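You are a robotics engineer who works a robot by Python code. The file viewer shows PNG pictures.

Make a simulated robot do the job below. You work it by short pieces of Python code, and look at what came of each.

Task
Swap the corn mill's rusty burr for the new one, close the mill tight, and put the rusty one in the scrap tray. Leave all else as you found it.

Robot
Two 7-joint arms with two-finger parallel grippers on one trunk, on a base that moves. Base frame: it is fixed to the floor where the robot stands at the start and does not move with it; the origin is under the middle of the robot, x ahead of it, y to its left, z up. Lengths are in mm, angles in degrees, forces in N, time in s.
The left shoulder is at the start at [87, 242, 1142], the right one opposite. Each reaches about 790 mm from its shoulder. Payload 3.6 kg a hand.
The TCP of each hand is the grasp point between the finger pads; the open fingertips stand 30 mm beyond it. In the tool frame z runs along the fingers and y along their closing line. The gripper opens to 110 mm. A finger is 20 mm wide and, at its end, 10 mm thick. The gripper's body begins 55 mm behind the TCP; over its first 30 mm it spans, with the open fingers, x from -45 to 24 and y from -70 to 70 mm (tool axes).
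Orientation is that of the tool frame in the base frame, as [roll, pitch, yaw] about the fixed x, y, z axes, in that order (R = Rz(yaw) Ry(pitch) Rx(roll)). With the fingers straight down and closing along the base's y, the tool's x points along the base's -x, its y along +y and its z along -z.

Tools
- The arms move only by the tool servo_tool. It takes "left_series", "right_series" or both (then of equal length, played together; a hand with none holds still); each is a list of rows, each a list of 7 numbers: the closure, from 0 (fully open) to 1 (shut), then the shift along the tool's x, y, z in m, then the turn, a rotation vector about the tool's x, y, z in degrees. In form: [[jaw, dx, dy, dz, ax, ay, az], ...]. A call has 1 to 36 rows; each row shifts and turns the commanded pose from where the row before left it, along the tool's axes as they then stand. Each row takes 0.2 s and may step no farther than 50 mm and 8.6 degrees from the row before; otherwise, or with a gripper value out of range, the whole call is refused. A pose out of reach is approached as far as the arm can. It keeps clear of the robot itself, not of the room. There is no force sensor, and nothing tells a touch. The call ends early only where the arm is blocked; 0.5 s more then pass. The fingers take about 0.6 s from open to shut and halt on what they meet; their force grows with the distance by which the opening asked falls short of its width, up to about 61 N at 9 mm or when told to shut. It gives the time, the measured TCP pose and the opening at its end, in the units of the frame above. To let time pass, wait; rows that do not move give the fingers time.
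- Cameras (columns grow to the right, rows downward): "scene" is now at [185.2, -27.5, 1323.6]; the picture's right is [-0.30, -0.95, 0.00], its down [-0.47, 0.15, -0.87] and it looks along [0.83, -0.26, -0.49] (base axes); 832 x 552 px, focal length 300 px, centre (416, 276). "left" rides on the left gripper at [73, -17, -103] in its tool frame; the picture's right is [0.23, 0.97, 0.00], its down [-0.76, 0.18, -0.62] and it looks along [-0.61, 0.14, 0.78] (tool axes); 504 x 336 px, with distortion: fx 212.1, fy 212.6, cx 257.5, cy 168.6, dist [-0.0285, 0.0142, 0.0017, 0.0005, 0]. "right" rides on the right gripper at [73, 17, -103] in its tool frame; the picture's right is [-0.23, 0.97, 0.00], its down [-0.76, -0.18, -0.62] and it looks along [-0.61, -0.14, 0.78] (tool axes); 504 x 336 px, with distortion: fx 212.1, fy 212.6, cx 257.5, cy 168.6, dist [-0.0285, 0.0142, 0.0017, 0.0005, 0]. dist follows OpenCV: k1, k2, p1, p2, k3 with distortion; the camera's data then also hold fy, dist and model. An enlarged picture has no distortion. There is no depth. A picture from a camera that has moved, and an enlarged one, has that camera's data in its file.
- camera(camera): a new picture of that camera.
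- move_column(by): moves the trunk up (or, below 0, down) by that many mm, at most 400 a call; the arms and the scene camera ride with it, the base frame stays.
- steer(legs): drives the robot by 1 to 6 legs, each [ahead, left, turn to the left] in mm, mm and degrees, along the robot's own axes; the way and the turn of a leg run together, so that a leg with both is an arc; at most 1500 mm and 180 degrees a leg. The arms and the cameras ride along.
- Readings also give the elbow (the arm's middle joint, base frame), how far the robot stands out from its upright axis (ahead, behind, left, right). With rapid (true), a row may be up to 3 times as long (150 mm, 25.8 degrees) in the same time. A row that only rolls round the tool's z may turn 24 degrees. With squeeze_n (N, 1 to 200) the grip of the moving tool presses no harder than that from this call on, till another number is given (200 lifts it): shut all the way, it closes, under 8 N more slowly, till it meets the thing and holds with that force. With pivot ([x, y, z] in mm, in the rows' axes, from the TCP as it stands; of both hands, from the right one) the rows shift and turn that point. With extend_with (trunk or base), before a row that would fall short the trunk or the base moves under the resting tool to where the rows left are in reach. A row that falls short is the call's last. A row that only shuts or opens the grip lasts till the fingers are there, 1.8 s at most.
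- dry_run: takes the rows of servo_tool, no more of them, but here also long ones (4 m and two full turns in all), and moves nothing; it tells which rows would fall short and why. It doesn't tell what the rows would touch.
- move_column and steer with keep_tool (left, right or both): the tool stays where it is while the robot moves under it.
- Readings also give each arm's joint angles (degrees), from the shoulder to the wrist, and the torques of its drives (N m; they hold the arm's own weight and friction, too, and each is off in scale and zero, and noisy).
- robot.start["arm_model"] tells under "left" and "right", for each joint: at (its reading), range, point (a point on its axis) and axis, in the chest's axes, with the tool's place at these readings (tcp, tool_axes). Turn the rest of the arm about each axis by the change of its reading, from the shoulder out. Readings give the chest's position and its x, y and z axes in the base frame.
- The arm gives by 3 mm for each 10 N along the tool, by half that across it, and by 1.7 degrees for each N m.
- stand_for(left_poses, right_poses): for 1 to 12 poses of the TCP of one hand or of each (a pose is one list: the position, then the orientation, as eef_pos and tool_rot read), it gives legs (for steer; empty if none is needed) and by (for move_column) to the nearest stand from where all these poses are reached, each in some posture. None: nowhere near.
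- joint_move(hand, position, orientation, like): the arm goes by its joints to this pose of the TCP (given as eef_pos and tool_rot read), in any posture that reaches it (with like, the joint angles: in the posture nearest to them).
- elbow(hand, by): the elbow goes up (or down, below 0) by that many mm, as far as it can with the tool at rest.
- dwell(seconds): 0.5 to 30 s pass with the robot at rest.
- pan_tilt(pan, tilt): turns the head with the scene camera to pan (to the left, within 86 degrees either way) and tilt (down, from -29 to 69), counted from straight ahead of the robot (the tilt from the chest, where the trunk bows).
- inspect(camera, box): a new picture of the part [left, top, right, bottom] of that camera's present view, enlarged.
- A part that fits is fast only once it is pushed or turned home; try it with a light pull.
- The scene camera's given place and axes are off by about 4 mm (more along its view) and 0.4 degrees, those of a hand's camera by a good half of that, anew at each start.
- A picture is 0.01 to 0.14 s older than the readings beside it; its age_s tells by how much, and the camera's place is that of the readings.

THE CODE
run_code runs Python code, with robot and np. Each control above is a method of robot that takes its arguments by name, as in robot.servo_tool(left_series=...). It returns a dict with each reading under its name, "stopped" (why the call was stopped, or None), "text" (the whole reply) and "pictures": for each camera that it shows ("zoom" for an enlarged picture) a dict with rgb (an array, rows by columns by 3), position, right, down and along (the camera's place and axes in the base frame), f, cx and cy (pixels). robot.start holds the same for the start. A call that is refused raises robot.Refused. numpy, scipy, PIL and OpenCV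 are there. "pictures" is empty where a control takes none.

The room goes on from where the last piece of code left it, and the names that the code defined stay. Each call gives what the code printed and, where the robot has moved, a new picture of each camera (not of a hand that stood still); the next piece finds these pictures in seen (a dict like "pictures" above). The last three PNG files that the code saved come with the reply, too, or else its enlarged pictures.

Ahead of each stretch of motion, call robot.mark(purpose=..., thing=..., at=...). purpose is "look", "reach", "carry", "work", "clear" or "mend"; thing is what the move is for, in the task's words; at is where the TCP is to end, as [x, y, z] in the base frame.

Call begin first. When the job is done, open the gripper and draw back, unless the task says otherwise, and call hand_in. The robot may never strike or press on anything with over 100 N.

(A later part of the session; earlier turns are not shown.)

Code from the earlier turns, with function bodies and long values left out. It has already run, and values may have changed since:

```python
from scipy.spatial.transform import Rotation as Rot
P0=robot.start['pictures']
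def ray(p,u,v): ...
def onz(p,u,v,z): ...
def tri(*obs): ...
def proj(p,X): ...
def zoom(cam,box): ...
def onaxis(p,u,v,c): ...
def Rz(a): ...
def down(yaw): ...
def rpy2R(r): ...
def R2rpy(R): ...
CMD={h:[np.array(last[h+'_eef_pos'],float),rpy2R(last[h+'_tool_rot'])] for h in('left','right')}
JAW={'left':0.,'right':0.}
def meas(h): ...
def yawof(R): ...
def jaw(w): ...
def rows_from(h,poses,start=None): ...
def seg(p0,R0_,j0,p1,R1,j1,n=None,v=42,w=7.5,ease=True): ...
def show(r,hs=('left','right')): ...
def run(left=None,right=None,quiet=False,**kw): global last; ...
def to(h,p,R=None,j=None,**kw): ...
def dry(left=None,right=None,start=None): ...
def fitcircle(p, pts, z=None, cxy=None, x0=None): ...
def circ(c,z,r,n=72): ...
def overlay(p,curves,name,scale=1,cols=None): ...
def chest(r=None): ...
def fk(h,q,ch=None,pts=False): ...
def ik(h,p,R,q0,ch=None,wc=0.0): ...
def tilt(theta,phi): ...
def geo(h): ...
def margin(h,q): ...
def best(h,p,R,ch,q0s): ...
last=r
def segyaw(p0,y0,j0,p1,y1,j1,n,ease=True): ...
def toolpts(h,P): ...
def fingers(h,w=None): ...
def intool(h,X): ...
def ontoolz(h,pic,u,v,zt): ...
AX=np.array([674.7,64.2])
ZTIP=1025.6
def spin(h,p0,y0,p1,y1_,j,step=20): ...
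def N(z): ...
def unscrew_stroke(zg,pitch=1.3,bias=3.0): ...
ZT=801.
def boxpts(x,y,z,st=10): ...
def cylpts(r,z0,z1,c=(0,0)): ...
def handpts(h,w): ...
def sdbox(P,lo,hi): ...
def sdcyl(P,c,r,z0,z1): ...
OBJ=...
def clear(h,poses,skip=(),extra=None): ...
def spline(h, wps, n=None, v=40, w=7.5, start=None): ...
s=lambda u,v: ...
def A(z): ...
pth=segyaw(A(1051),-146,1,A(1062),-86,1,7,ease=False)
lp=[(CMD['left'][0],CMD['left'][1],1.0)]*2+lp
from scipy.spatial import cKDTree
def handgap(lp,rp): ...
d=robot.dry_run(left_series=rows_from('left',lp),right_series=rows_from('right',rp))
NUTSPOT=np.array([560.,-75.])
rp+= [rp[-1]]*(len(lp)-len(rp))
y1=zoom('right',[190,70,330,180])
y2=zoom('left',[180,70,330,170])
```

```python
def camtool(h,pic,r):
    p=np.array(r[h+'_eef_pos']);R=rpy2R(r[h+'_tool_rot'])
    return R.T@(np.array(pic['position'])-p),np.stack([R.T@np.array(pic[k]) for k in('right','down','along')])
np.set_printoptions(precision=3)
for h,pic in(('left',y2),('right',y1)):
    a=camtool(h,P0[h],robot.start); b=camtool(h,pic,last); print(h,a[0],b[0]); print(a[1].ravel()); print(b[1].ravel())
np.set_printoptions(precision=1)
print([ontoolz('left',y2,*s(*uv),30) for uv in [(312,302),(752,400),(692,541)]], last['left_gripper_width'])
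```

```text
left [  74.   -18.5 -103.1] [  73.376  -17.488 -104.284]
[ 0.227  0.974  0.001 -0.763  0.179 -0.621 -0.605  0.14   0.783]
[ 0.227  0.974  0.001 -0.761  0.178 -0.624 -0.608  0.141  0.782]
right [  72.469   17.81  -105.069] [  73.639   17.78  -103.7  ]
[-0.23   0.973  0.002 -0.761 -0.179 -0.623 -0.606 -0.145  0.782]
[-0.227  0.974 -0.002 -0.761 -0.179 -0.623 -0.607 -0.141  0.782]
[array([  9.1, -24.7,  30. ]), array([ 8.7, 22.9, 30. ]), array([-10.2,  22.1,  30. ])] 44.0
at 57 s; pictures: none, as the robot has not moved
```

```python
CT={'left':dict(position=np.array([74.1,-16.6,-104.0]),right=np.array([.227,.974,.001]),down=np.array([-.762,.1785,-.6225]),along=np.array([-.6065,.1405,.7825])),
    'right':dict(position=np.array([73.5,17.5,-104.0]),right=np.array([-.2285,.9735,0.]),down=np.array([-.761,-.179,-.623]),along=np.array([-.6065,-.143,.782]))}
def T(h,pic): return {**pic,**CT[h]}
print([onz(T('left',y2),*s(*uv),30) for uv in [(312,302),(752,400),(692,541)]])
yr=dict(y1); yr.update(f=None)
# right camera: fingertip corners of the earlier hover picture (box 180,60,340,170)
zz_=zoom('right',[180,60,340,170]); print(zz_['f'],zz_['cx'],zz_['cy'])
print([onz(T('right',zz_),*s(*uv),30) for uv in [(278,428),(335,556),(689,337)]])
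for zt in (41,42,43,44):
    print(zt,'tip',onz(T('left',y2),*s(511,366),zt),'hub',fitcircle(T('left',y2),[s(*a) for a in [(413,315),(430,365),(580,370),(608,310),(590,255),(510,222),(440,250)]],z=zt+15.8),'rim',fitcircle(T('left',y2),[s(*a) for a in [(43,150),(70,290),(150,410),(400,600),(510,610),(620,595),(870,440),(960,280),(982,140)]],z=zt+37.6))
y3=zoom('scene',[262,330,328,390])
```

```text
[array([ 10.2, -23.9,  30. ]), array([ 9.8, 23.6, 30. ]), array([-9. , 22.8, 30. ])]
633.1 244.6 327.4
[array([  8.8, -23.5,  30. ]), array([-10.2, -22.5,  30. ]), array([ 9.1, 25.4, 30. ])]
41 tip [ 2.4 -1.3 41. ] hub (array([ 1.3, -1.3, 12. ]), np.float64(0.3863260135435578)) rim (array([ 1.9, -0.9, 61.7]), np.float64(2.2478268665761476))
42 tip [ 1.9 -1.2 42. ] hub (array([ 0.9, -1.2, 12. ]), np.float64(0.3887285333264128)) rim (array([ 1.5, -0.8, 62. ]), np.float64(2.2601367191940014))
43 tip [ 1.4 -1.1 43. ] hub (array([ 0.4, -1.1, 12.1]), np.float64(0.3911310439886755)) rim (array([ 1.1, -0.7, 62.4]), np.float64(2.272447151226956))
44 tip [ 0.9 -1.  44. ] hub (array([-0. , -1. , 12.2]), np.float64(0.3935335725011857)) rim (array([ 0.7, -0.7, 62.7]), np.float64(2.284757217107412))
at 57 s; pictures: 094_zoom.png, 095_zoom.png
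```

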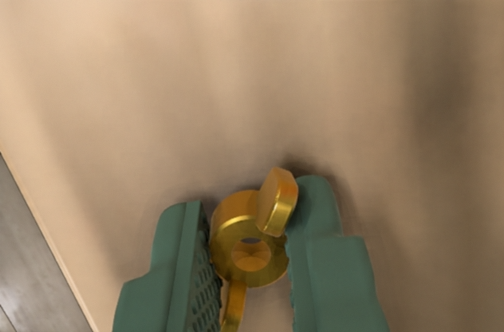

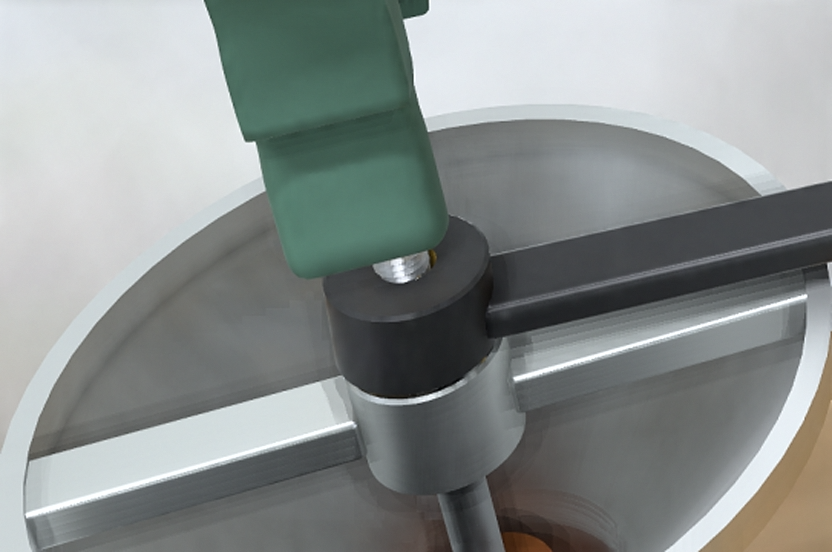

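```python
CT['left']['position']=np.array([73.6,-16.45,-104.0]); CT['right']['position']=np.array([74.1,16.55,-104.0])
LXY=np.array([673.2,64.7]); CRZ=1026.2
lp=to('left',[*LXY,CRZ],down(-86),jaw(36),n=5); lp+=[(lp[-1][0],lp[-1][1],1.0)]
rp=to('right',[*NUTSPOT,830],n=5); rp+=[rp[-1]]
robot.mark(purpose='reach',thing='crank (while the right hand sets the wing nut down)',at=[*LXY,CRZ])
r=run(left=lp,right=rp)
CR0=(zoom('left',[190,70,330,200]),zoom('scene',[245,310,345,400])); y1=zoom('right',[190,90,330,200])
```

```text
t 58.6 stopped None
left [ 673.5   67.  1026.6] rot [179.9, -0.2, 94.0] yaw -86.0 w 22.1 cmd [ 673.2   64.7 1026.2] -86.0
   q [105.0, 14.7, -81.7, 80.3, 135.5, -124.2, 23.5] tq [17.25, -0.91, 6.07, 0.38, 0.25, 0.05, 0.11] elb [530.1, 312.5, 1166.9]
right [561.9 -74.3 831.9] rot [179.9, 0.1, 94.0] yaw -86.0 w 17.3 cmd [560. -75. 830.] -86.0
   q [104.5, 25.3, -117.1, 111.5, -118.4, 76.9, -28.7] tq [13.66, 0.31, 5.82, -0.24, 0.03, -0.27, 0.01] elb [517.8, -330.2, 1145.8]
chest [203.8, 18.7, 1143.7] base [134.5, 20.1, -0.1]
at 59 s; pictures: scene, right, left, 097_zoom.png, 098_zoom.png, 099_zoom.png
```

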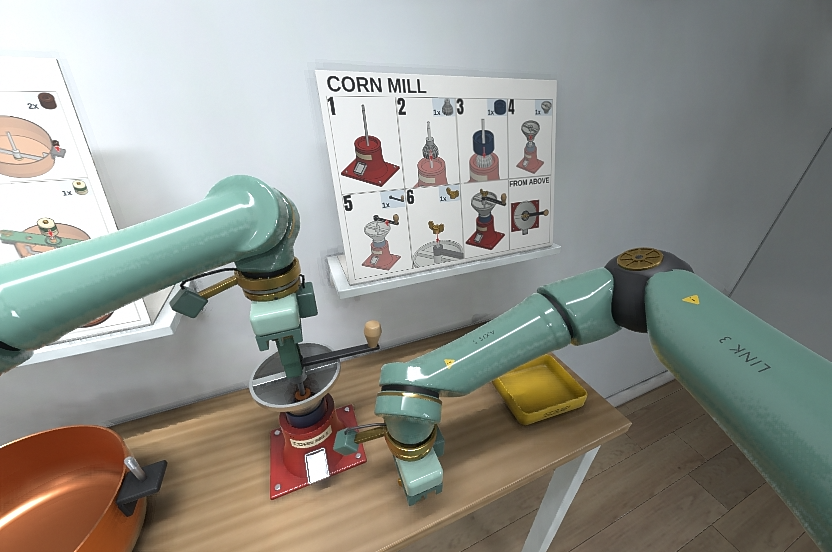

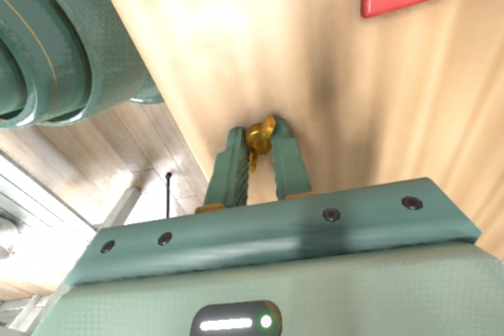

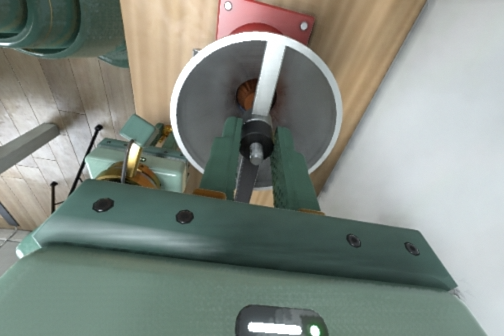

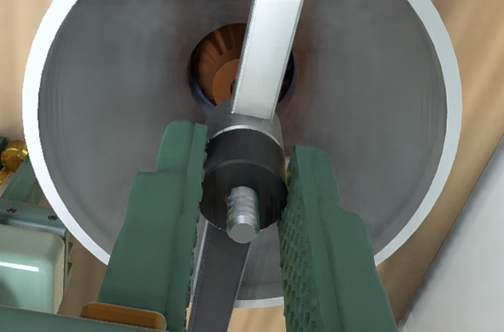

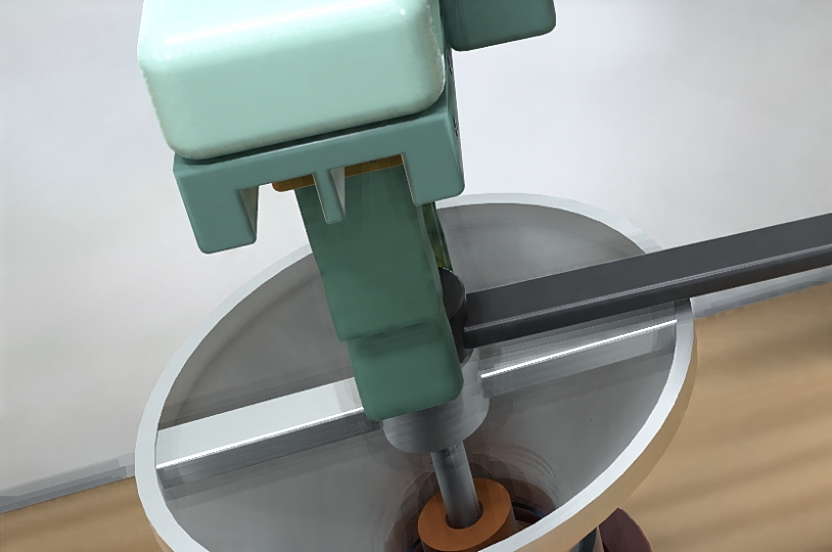

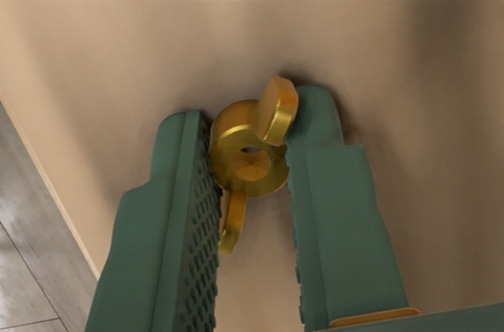

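```python
robot.mark(purpose='carry',thing='crank (lift off the shaft, while the right hand lets the wing nut go)',at=[*LXY,1072])
R_=CMD['right']
rp=[(R_[0],R_[1],jaw(42))]*3+seg(R_[0],R_[1],jaw(42),[*NUTSPOT,868],R_[1],jaw(45),n=4)
lp=to('left',[*LXY,1072],n=7)
r=run(left=lp,right=rp)
y2=zoom('left',[190,70,330,200]); y3=zoom('scene',[245,290,385,400]); NUTT=zoom('right',[190,60,330,170])
```

```text
t 59.4 stopped stopped in row 2 (right hand): the arm was blocked; the commanded pose is now the measured one
left [ 673.6   67.  1027.1] rot [179.9, -0.2, 94.0] yaw -86.0 w 22.1 cmd [ 673.6   67.  1027.1] -86.0
   q [105.2, 14.7, -81.8, 80.4, 135.6, -124.2, 23.5] tq [17.03, -0.36, 5.92, -0.15, 0.23, -0.16, 0.09] elb [530.1, 312.5, 1166.9]
right [562.  -73.9 831.8] rot [-179.9, 0.0, 94.0] yaw -86.0 w 38.6 cmd [562.  -73.9 831.8] -86.0
   q [104.5, 25.3, -117.0, 111.5, -118.3, 76.9, -28.8] tq [14.67, 0.22, 6.61, -0.44, 0.0, 0.0, 0.0] elb [515.3, -329.7, 1146.4]
chest [204.3, 18.7, 1143.6] base [134.5, 20.1, -0.1]
at 59 s; pictures: scene, right, 102_zoom.png, 103_zoom.png, 104_zoom.png
```

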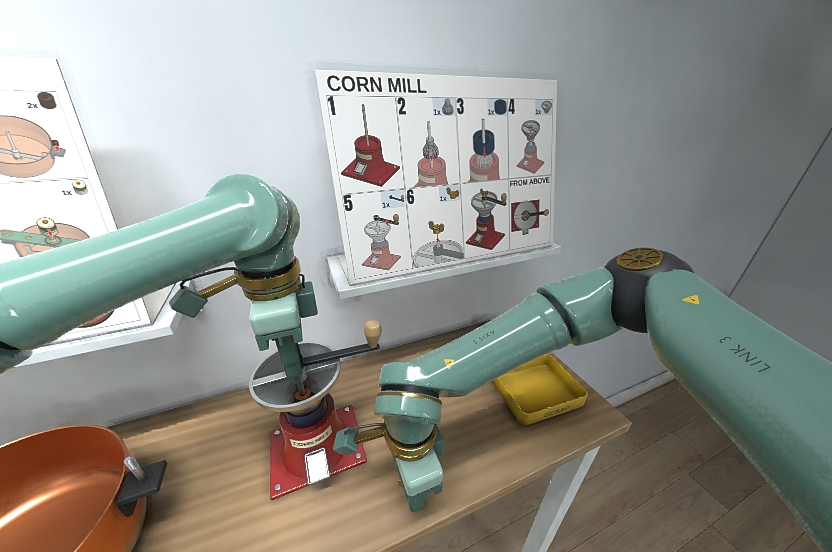

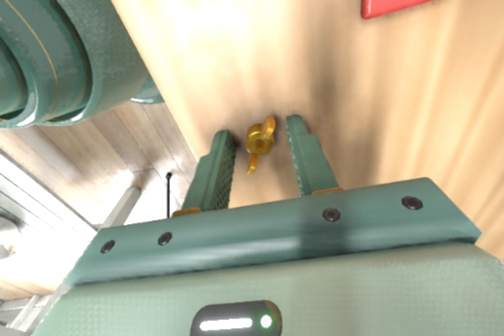

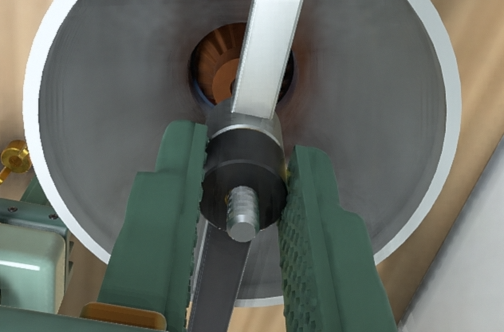

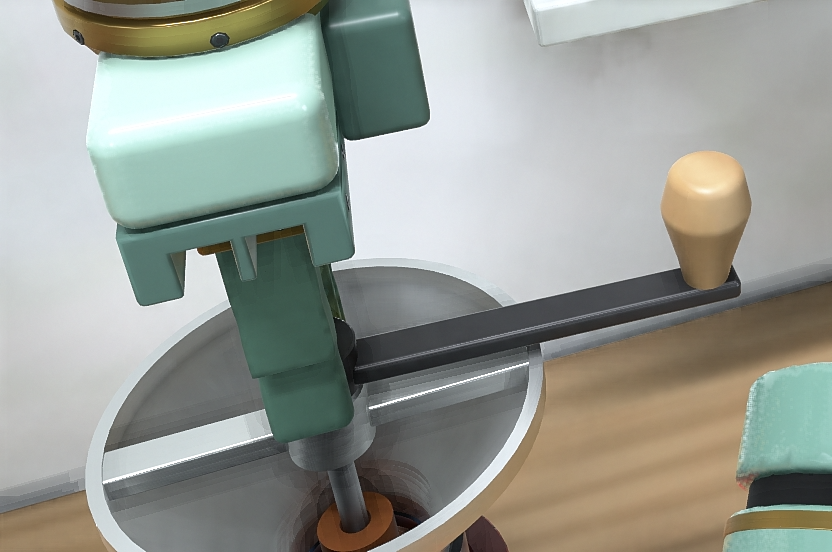

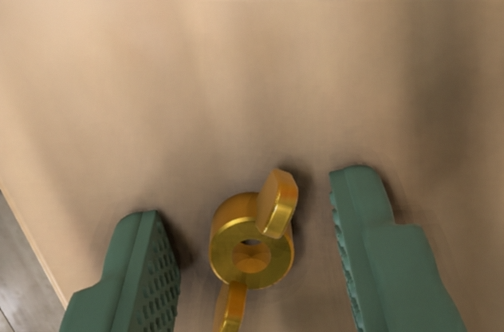

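```python
NUTPOSE=[CMD['right'][0].copy(),CMD['right'][1].copy()]; NUTT=zoom('right',[190,90,330,200]); JAW['right']=jaw(42)
CRPOSE=[CMD['left'][0].copy(),CMD['left'][1].copy()]
robot.mark(purpose='carry',thing='crank (lift off the shaft, while the right hand draws back from the wing nut)',at=list(CRPOSE[0]+[0,0,45]))
rp=to('right',NUTPOSE[0]+[0,0,45],n=6)
lp=to('left',CRPOSE[0]+[0,0,45],n=6)
r=run(left=lp,right=rp)
CR1=(zoom('left',[190,70,330,200]),zoom('scene',[245,290,385,400]))
```

```text
t 61.6 stopped None
left [ 674.2   65.8 1071.8] rot [179.9, -0.3, 94.0] yaw -86.0 w 22.1 cmd [ 673.6   67.  1072.1] -86.0
   q [111.4, 13.6, -82.6, 77.2, 143.1, -127.6, 24.4] tq [18.52, -0.25, 6.16, -0.17, 0.12, -0.09, 0.08] elb [530.2, 307.4, 1197.1]
right [559.7 -73.4 875.6] rot [-179.9, 0.0, 94.0] yaw -86.0 w 42.6 cmd [562.  -73.9 876.8] -86.0
   q [109.8, 26.7, -114.3, 114.4, -114.0, 80.9, -31.0] tq [15.21, 0.21, 6.84, -0.57, 0.02, 0.06, 0.03] elb [514.5, -336.9, 1173.3]
chest [204.1, 18.8, 1143.7] base [134.5, 20.1, -0.1]
at 62 s; pictures: scene, right, left, 106_zoom.png, 108_zoom.png, 109_zoom.png
```

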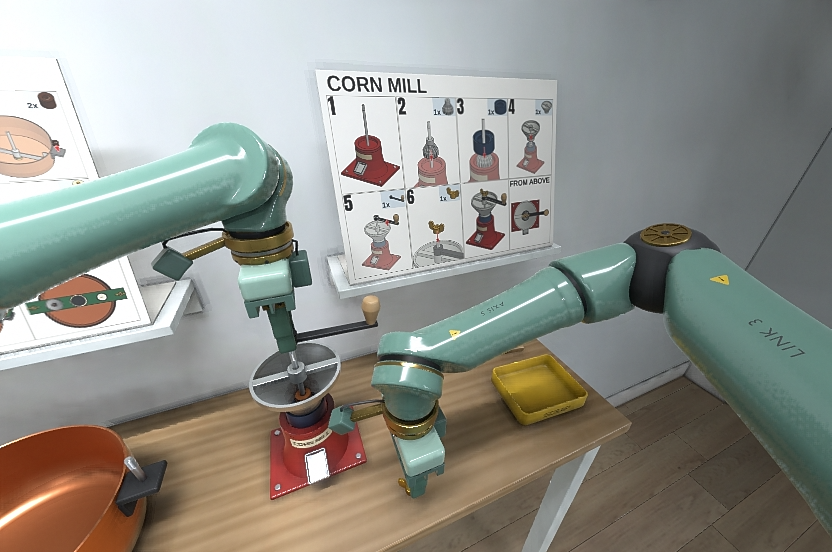

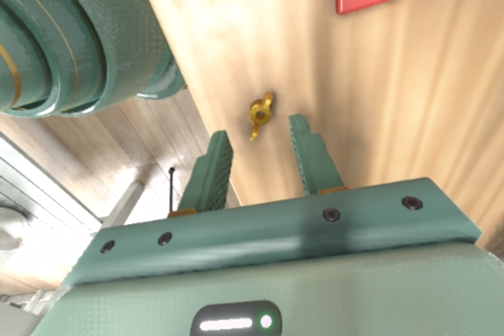

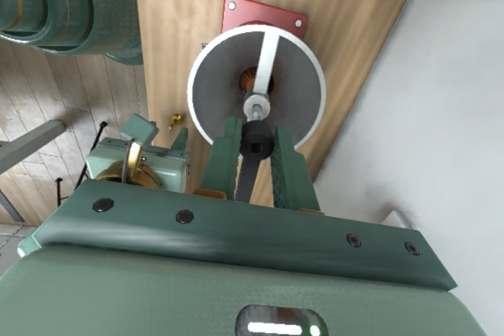

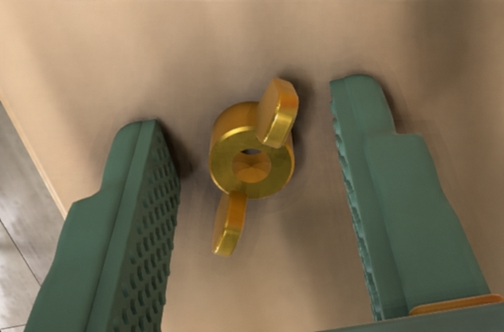

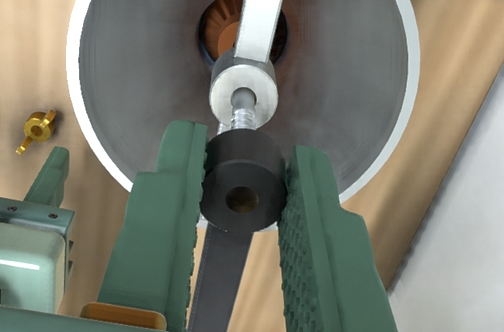

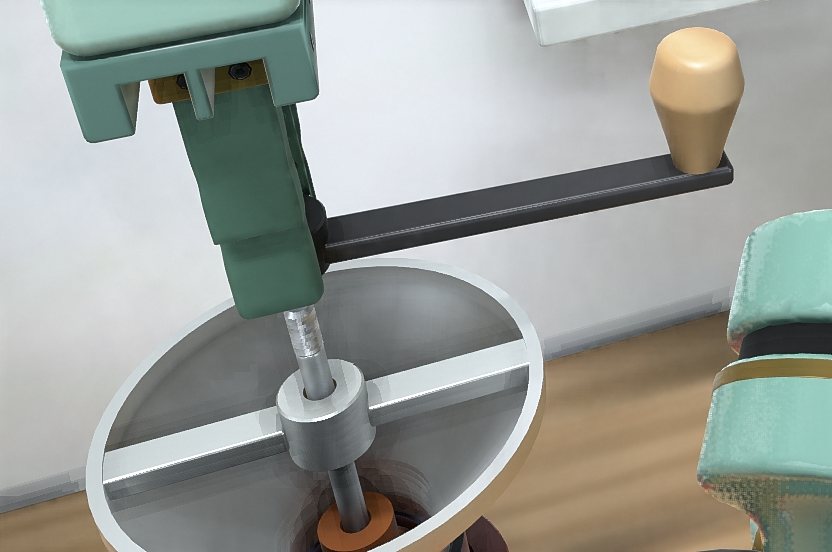

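```python
del OBJ['knob']
LPARK=[545,320,1100]
lp=spline('left',[([640,140,1090],down(-86),1),(LPARK,down(-86),1)],n=11)
rp=spline('right',[([565,-75,1000],down(-86),jaw(43)),([610,-30,1068],down(-86),jaw(44)),([674.7,64.2,1062],down(-86),jaw(44))],n=15)
lp+=[lp[-1]]*(len(rp)-len(lp))
crk=np.concatenate([boxpts((-125,12),(-8,8),(17,32)),boxpts((-125,-100),(-12,12),(-32,17))])
clear('left',lp,extra=crk); clear('right',rp); handgap(lp,rp)
print([round(float(cKDTree(crk@a[1].T+a[0]).query(np.concatenate(handpts('right',44))@b[1].T+b[0])[0].min())) for a,b in zip(lp,rp)])
d=robot.dry_run(left_series=rows_from('left',lp),right_series=rows_from('right',rp)); print(d['text'])
```

```text
left clearance<35: {'Fshaft': (21.8, 0), 'Xshaft': (19.1, 0), 'Bledge2': (34.3, 3)}
right clearance<35: {'Bhopper': (24.7, 0), 'Fshaft': (12.3, 13)}
gap [49, 58, 75, 87, 100, 116, 133, 145, 154, 159, 158, 141, 125, 112, 103]
[48, 40, 43, 36, 31, 50, 72, 86, 97, 105, 111, 104, 100, 100, 103]
every row is in reach
at 62 s; pictures: scene
```

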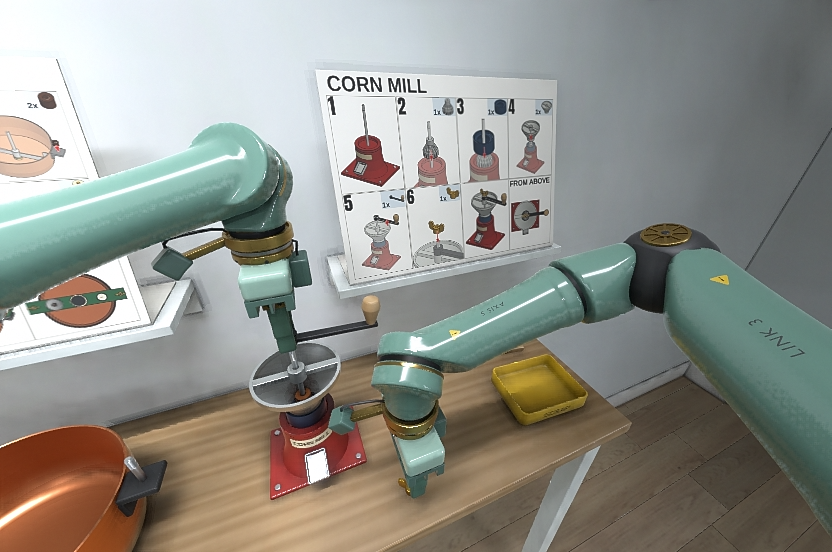

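```python
rp=[(CMD['right'][0],CMD['right'][1],JAW['right'])]*3+rp
robot.mark(purpose='reach',thing='hopper (while the left hand holds the crank aside)',at=[674.7,64.2,1062])
r=run(left=lp,right=rp)
y1=zoom('right',[180,60,340,170]); y2=zoom('scene',[245,310,345,400])
def TA(h,pic,dz,items,name,sc=2):
    overlay(T(h,pic),items,name,sc)
zt=last['right_eef_pos'][2]-ZTIP
overlay(T('right',y1),[circ((0,0),zt,2.7),circ((0,0),zt+31.2,12),circ((0,0),zt+37.6,62)],'o1.png',2); print(zt)
```

```text
t 65.7 stopped None
left [ 544.9  317.5 1101.1] rot [-179.9, 0.3, 94.0] yaw -86.0 w 22.1 cmd [ 545.  320. 1100.] -86.0
   q [120.1, 64.7, -83.4, 118.2, 160.3, -136.0, 21.9] tq [10.44, -2.4, 5.49, -1.77, 0.09, 0.04, 0.07] elb [370.9, 530.9, 1200.6]
right [ 671.6   64.6 1061.4] rot [179.9, 0.2, 94.0] yaw -86.0 w 43.5 cmd [ 674.7   64.2 1062. ] -86.0
   q [124.0, -3.1, -106.0, 62.9, -94.6, 104.5, -65.2] tq [17.21, 3.82, 5.79, -3.03, -0.08, -0.07, 0.06] elb [510.7, -176.7, 1257.3]
chest [203.7, 19.4, 1145.5] base [134.5, 20.1, -0.1]
35.80000000000018
at 66 s; pictures: scene, right, left, o1.png
```

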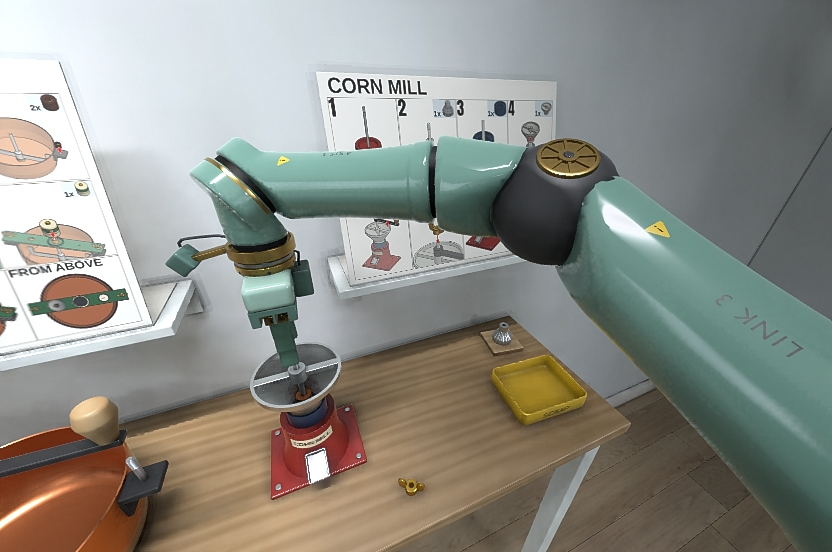

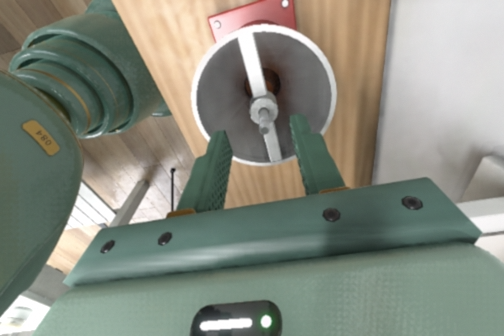

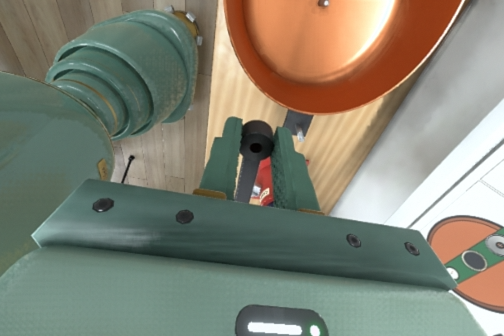

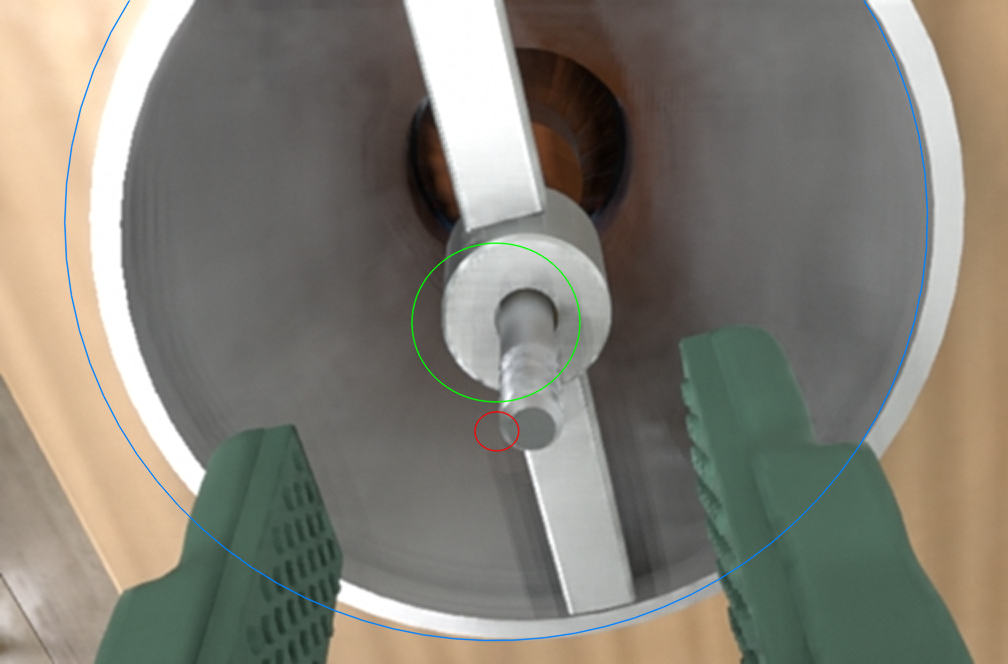

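```python
TP=T('right',y1)
for zt in (35,36,37):
    print(zt,'tip',onz(TP,*s(532,427),zt),'hub',fitcircle(TP,[s(*a) for a in [(442,310),(460,362),(600,352),(611,308),(590,260),(527,234),(465,260)]],z=zt+31.2)[0],'rim',fitcircle(TP,[s(*a) for a in [(90,220),(115,360),(200,490),(420,620),(520,634),(640,616),(880,430),(945,300),(964,180)]],z=zt+37.6)[0])
tp=onz(TP,*s(532,427),36); dlt=CMD['right'][1]@np.array([tp[0],tp[1],0]); print(dlt)
```

```text
35 tip [-0.   4.4 35. ] hub [ 0.6  4.6 11.9] rim [ 1.4  4.2 61.7]
36 tip [-0.6  4.3 36. ] hub [ 0.2  4.5 12. ] rim [ 1.   4.2 62.1]
37 tip [-1.1  4.2 37. ] hub [-0.3  4.4 12. ] rim [ 0.6  4.1 62.4]
[ 4.3 -0.3  0. ]
at 66 s; pictures: none, as the robot has not moved
```

```python
def rebase(h,d):
    CMD[h][0]=CMD[h][0]+np.array(d,float)
rebase('right',[-4.3,-0.1,-0.4]); NUTPOSE[0]=NUTPOSE[0]+[-4.3,-0.1,-0.4]
def A(z): return np.array([*AX,z])
HZ=1006.
robot.mark(purpose='reach',thing='hopper',at=list(A(HZ)))
rp=spline('right',[(A(1040),down(-86),jaw(42)),(A(HZ),down(-86),jaw(36))],n=6); rp+=[(A(HZ),down(-86),1.0)]
r=run(right=rp,squeeze_n=50)
HP0=(zoom('right',[180,60,340,200]),zoom('scene',[245,330,355,440]))
```

```text
t 67.9 stopped None
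right [ 675.4   64.6 1005. ] rot [-180.0, -0.1, 94.0] yaw -86.0 w 22.4 cmd [ 674.7   64.2 1006. ] -86.0
   q [117.9, -2.7, -107.2, 64.8, -96.6, 98.1, -60.7] tq [17.97, 2.92, 6.24, -3.83, -0.2, -0.25, 0.0] elb [522.4, -178.3, 1224.6]
chest [203.5, 19.2, 1145.5] base [134.5, 20.1, -0.1]
at 68 s; pictures: scene, right, 118_zoom.png, 119_zoom.png
```

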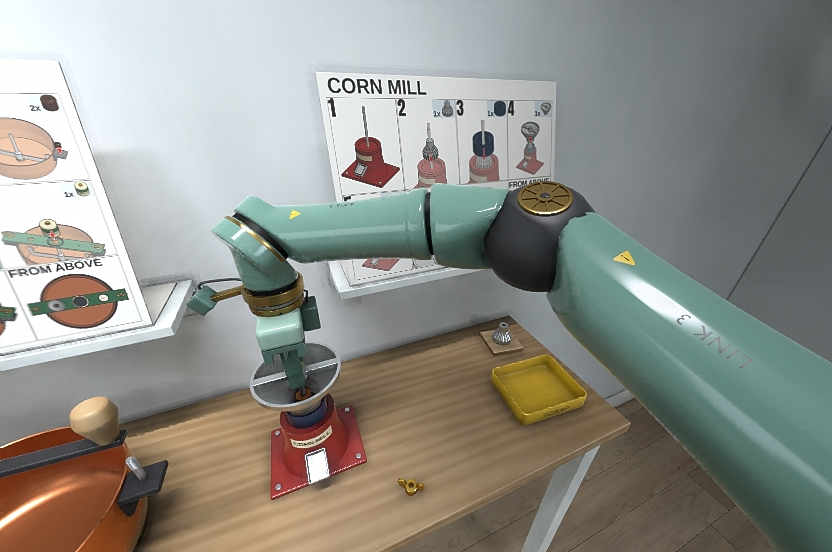

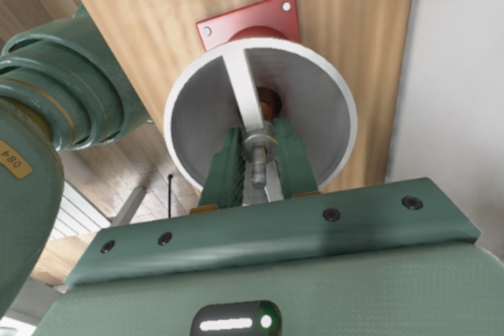

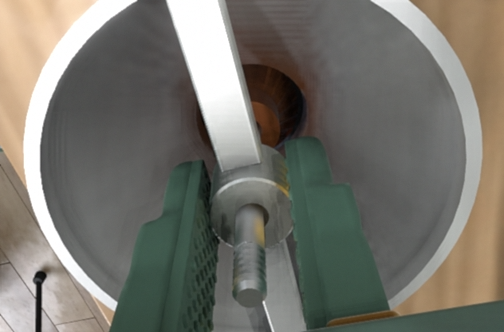

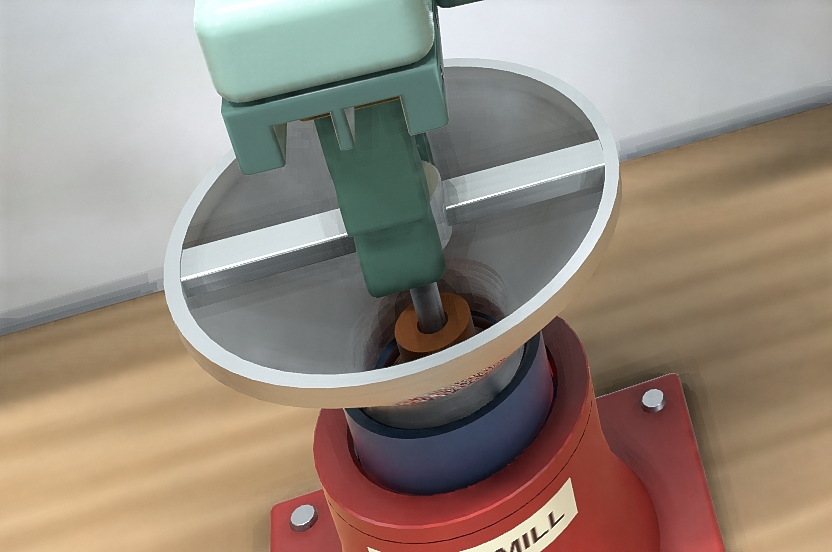

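```python
robot.mark(purpose='carry',thing='hopper (lift off the shaft)',at=list(A(1128)))
r=run(right=to('right',A(HZ+14),n=3))
y2=zoom('scene',[245,330,355,440])
```

```text
t 68.9 stopped None
right [ 676.    64.9 1018.6] rot [-179.9, -0.2, 94.0] yaw -86.0 w 22.4 cmd [ 674.7   64.2 1020. ] -86.0
   q [119.2, -2.9, -106.9, 64.0, -96.0, 99.6, -62.1] tq [19.6, 3.85, 6.44, -4.57, -0.63, -0.58, 0.0] elb [521.5, -179.2, 1234.5]
chest [203.3, 19.3, 1145.5] base [134.4, 20.1, -0.1]
at 69 s; pictures: scene, right, 122_zoom.png
```

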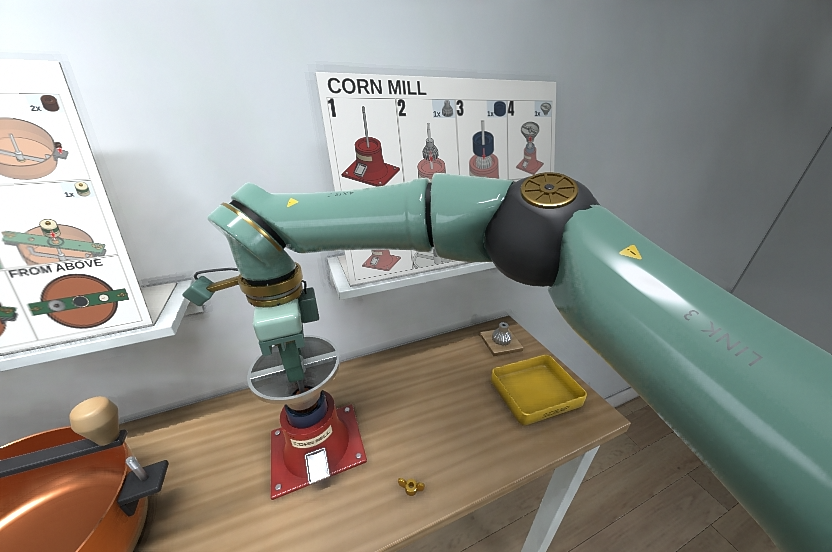

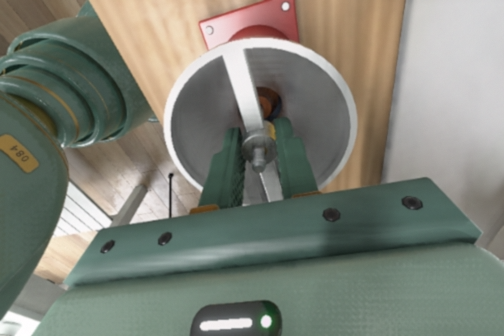

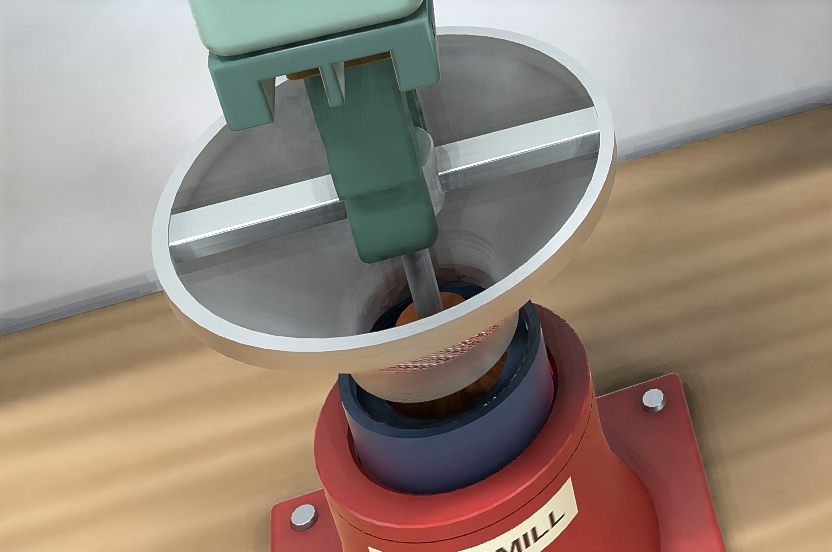

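```python
hb=fitcircle(y2,[(352,380),(380,398),(420,402),(470,388),(505,355),(518,325)],cxy=AX,x0=[932,25]); print(hb)
print('ring top',fitcircle(y2,[(339,385),(360,422),(410,438),(470,425),(520,385),(541,330)],cxy=AX,x0=[925,30]))
HOPSPOT=np.array([672.,-122.])
hdrop=1019.3-hb[0][0]; print('TCP above hopper bottom',hdrop)
del OBJ['hopper']; OBJ['ring']=lambda P:sdcyl(P,AX,30.5,895,924.5); OBJ['nut']=lambda P:sdcyl(P,NUTPOSE[0],22,ZT,826)
hop=np.concatenate([circ((0,0),18,62),circ((0,0),45,44),circ((0,0),hdrop,25),circ((0,0),hdrop-15,25)])
rp=to('right',A(1128),n=7)
rp+=spline('right',[([674,10,1132],down(-86),1),([673,-85,1070],down(-86),1),([*HOPSPOT,980],down(-86),1),([*HOPSPOT,ZT+hdrop+8],down(-86),1)],start=rp[-1],n=14)
clear('right',rp,extra=hop)
d=robot.dry_run(right_series=rows_from('right',rp)); print(d['text'],len(rp))
for a in rp: print(a[0],round(float(OBJ['shaft'](hop@a[1].T+a[0]).min())))
```

```text
(array([932.7,  25.6]), np.float64(0.7560583919776604))
ring top (array([922.7,  30.1]), np.float64(0.3815759227454052))
TCP above hopper bottom 86.59501244654552
right clearance<35: {'Fshaft': (6.0, 0), 'Xshaft': (18.9, 7), 'Xring': (19.1, 0), 'Bledge': (26.9, 15), 'Xtable': (8.0, 20)}
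every row is in reach 21
[ 674.7   64.2 1030.2] 21
[ 674.7   64.2 1045.7] 21
[ 674.7   64.2 1064.2] 21
[ 674.7   64.2 1083.8] 21
[ 674.7   64.2 1102.3] 21
[ 674.7   64.2 1117.8] 22
[ 674.7   64.2 1128. ] 26
[ 674.5   47.6 1130.6] 19
[ 674.2   27.3 1131.9] 21
[ 673.9    5.  1131.8] 36
[ 673.7  -20.  1124.6] 57
[ 673.5  -46.3 1108.6] 73
[ 673.2  -70.4 1087.1] 81
[ 672.9  -88.6 1065. ] 89
[ 672.5 -104.6 1039. ] 103
[ 672.2 -116.9 1009.9] 115
[ 672.  -122.   981.6] 120
[ 672. -122.  956.] 120
[ 672.  -122.   932.5] 120
[ 672.  -122.   912.1] 120
[ 672.  -122.   895.6] 121
at 69 s; pictures: scene
```

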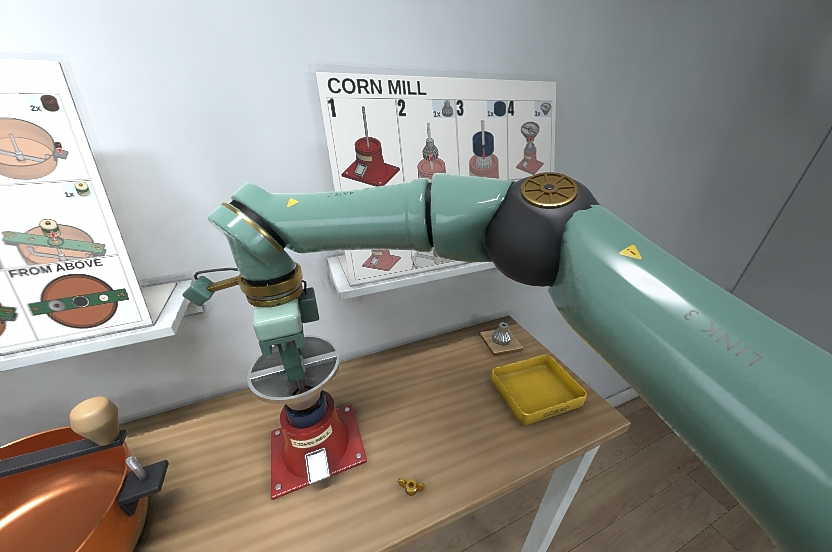

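```python
robot.mark(purpose='carry',thing='hopper (to the table)',at=[*HOPSPOT,ZT+hdrop])
r=run(right=rp)
y2=zoom('scene',[380,370,490,470]); y1=zoom('right',[150,20,370,200])
```

```text
t 73.5 stopped None
right [ 672.5 -122.   894.6] rot [-180.0, 0.1, 94.0] yaw -86.0 w 22.4 cmd [ 672.  -122.   895.6] -86.0
   q [109.9, 27.6, -113.8, 90.2, -105.8, 83.9, -58.6] tq [18.15, 0.92, 7.53, -1.46, -0.02, -0.05, 0.09] elb [509.5, -342.7, 1176.9]
chest [204.0, 19.2, 1145.5] base [134.5, 20.1, -0.1]
at 74 s; pictures: scene, right, 127_zoom.png, 128_zoom.png
```

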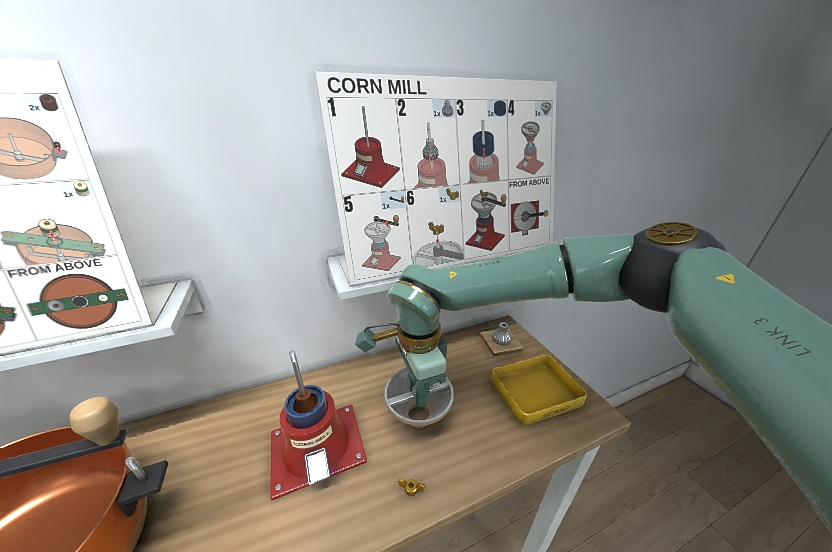

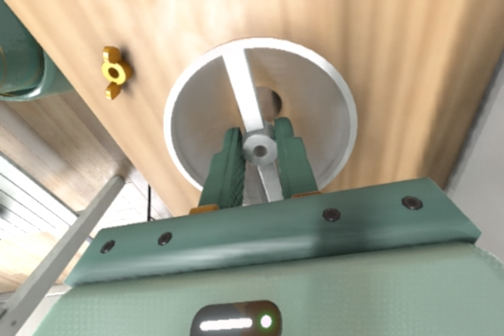

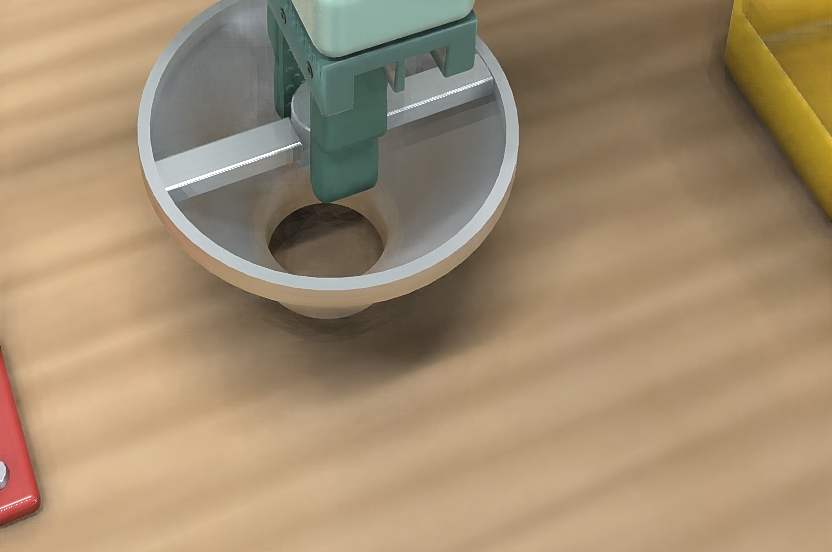

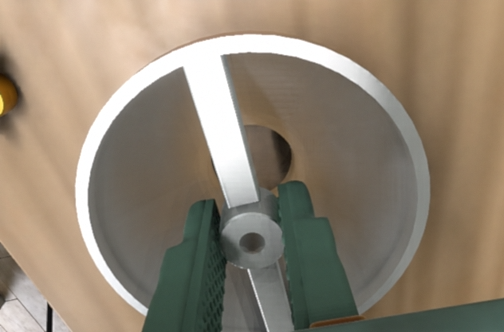

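```python
r=run(right=to('right',[*HOPSPOT,886],n=3))
y2=zoom('scene',[380,370,490,470])
```

```text
t 74.3 stopped None
right [ 673.6 -122.2  886.4] rot [-180.0, 0.1, 94.0] yaw -86.0 w 22.4 cmd [ 672. -122.  886.] -86.0
   q [109.0, 27.3, -114.0, 89.8, -106.2, 83.2, -58.3] tq [16.04, -0.21, 6.31, -1.42, -0.16, -0.33, 0.04] elb [510.0, -339.7, 1173.3]
chest [203.8, 19.2, 1145.6] base [134.5, 20.1, -0.1]
at 74 s; pictures: scene, right, 131_zoom.png
```

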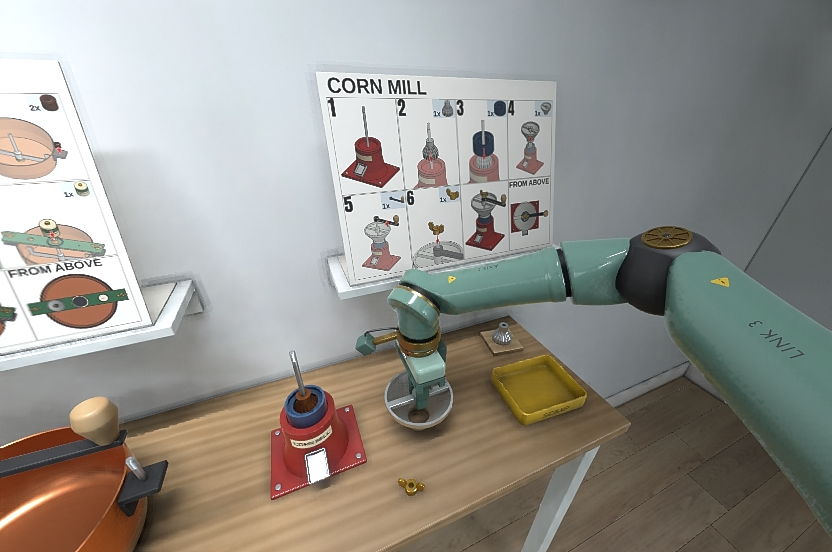

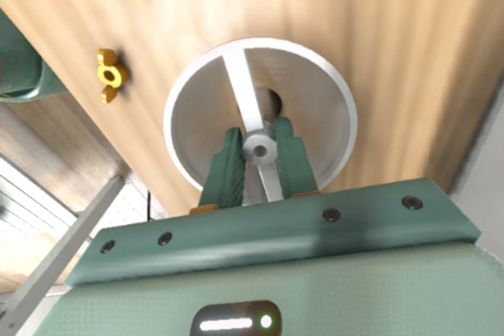

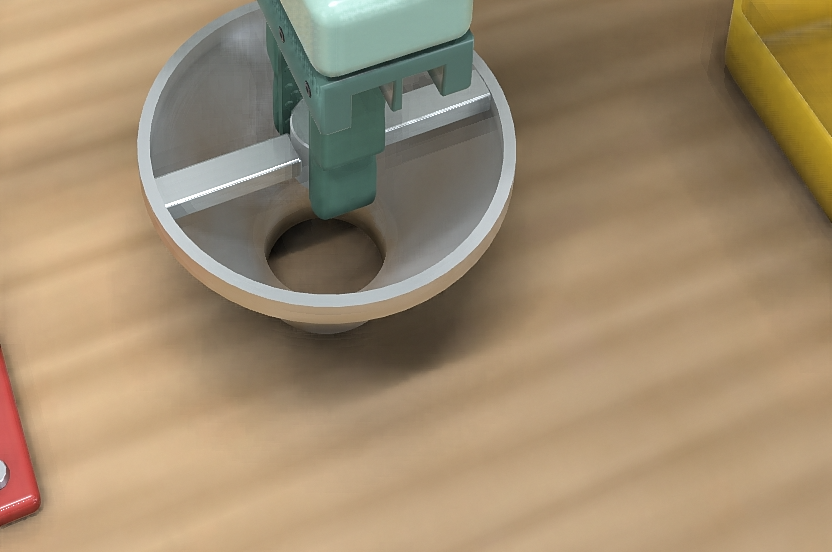

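```python
HOPPOSE=[CMD['right'][0].copy(),CMD['right'][1].copy()]; HP1=zoom('right',[180,60,340,200])
M1=zoom('scene',[255,340,365,450])
OBJ['hopperT']=lambda P:np.minimum(sdcyl(P,HOPSPOT,62,850,869),sdcyl(P,HOPSPOT,45,ZT,876))
def handpts(h,w):
    s_=1 if h=='right' else -1; a=w/2
    F=[boxpts((-10,10),(k*a,k*(a+11)),(10,30),5) for k in(1,-1)]+[boxpts((-11,11),(k*a,k*(a+17)),(-55,10),8) for k in(1,-1)]
    c=CT[h]; cam=boxpts((-18,18),(-18,18),(-36,2),8)@np.stack([c['right'],c['down'],c['along']])+c['position']
    B=[boxpts((-45,24),(-70,70),(-85,-55)),boxpts((-68,28),(-65,65),(-120,-85)),cylpts(58,-240,-120),cam,boxpts((40,80),(s_*12-10,s_*12+10),(-140,-120))]
    return np.concatenate(F),np.concatenate(B)
def tg(c,zc,phi,back,th=45):
    # TCP pose so that the pads' lowest corner is at height zc and 'back' mm past the axis c
    R=tilt(th,phi); dirh=np.array([np.cos(np.radians(phi)),np.sin(np.radians(phi)),0])
    return np.array([c[0],c[1],zc])+back*dirh-R@np.array([-10,0,30.]),R
PHI=55
pg,Rg=tg(AX,903,PHI,2); pre=pg-Rg[:,2]*38; print(pg,pre)
p0,R0h=CMD['right']
rp=[(p0,R0h,jaw(40))]+seg(p0,R0h,jaw(40),p0+[0,0,48],R0h,jaw(40),n=3)
rp+=spline('right',[([655,-60,975],Rot.from_matrix(R0h).__mul__(Rot.from_rotvec(0.55*Rot.from_matrix(R0h.T@Rg).as_rotvec())).as_matrix(),jaw(70)),(pre,Rg,jaw(84))],start=rp[-1])
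clear('right',rp[3:]); clear('right',[(pg,Rg,jaw(84))])
d=robot.dry_run(right_series=rows_from('right',rp)); print(d['text'],len(rp))
```

```text
[667.7  54.3 931.3] [652.3  32.2 958.2]
right clearance<35: {'FhopperT': (28.0, 0), 'Bledge': (30.4, 0), 'Fring': (18.8, 10), 'Fbody': (31.1, 10)}
right clearance<35: {'Fbody': (3.5, 0), 'Fring': (11.5, 0), 'Bshaft': (30.1, 0)}
every row is in reach 14
at 74 s; pictures: scene, 133_zoom.png, 134_zoom.png
```

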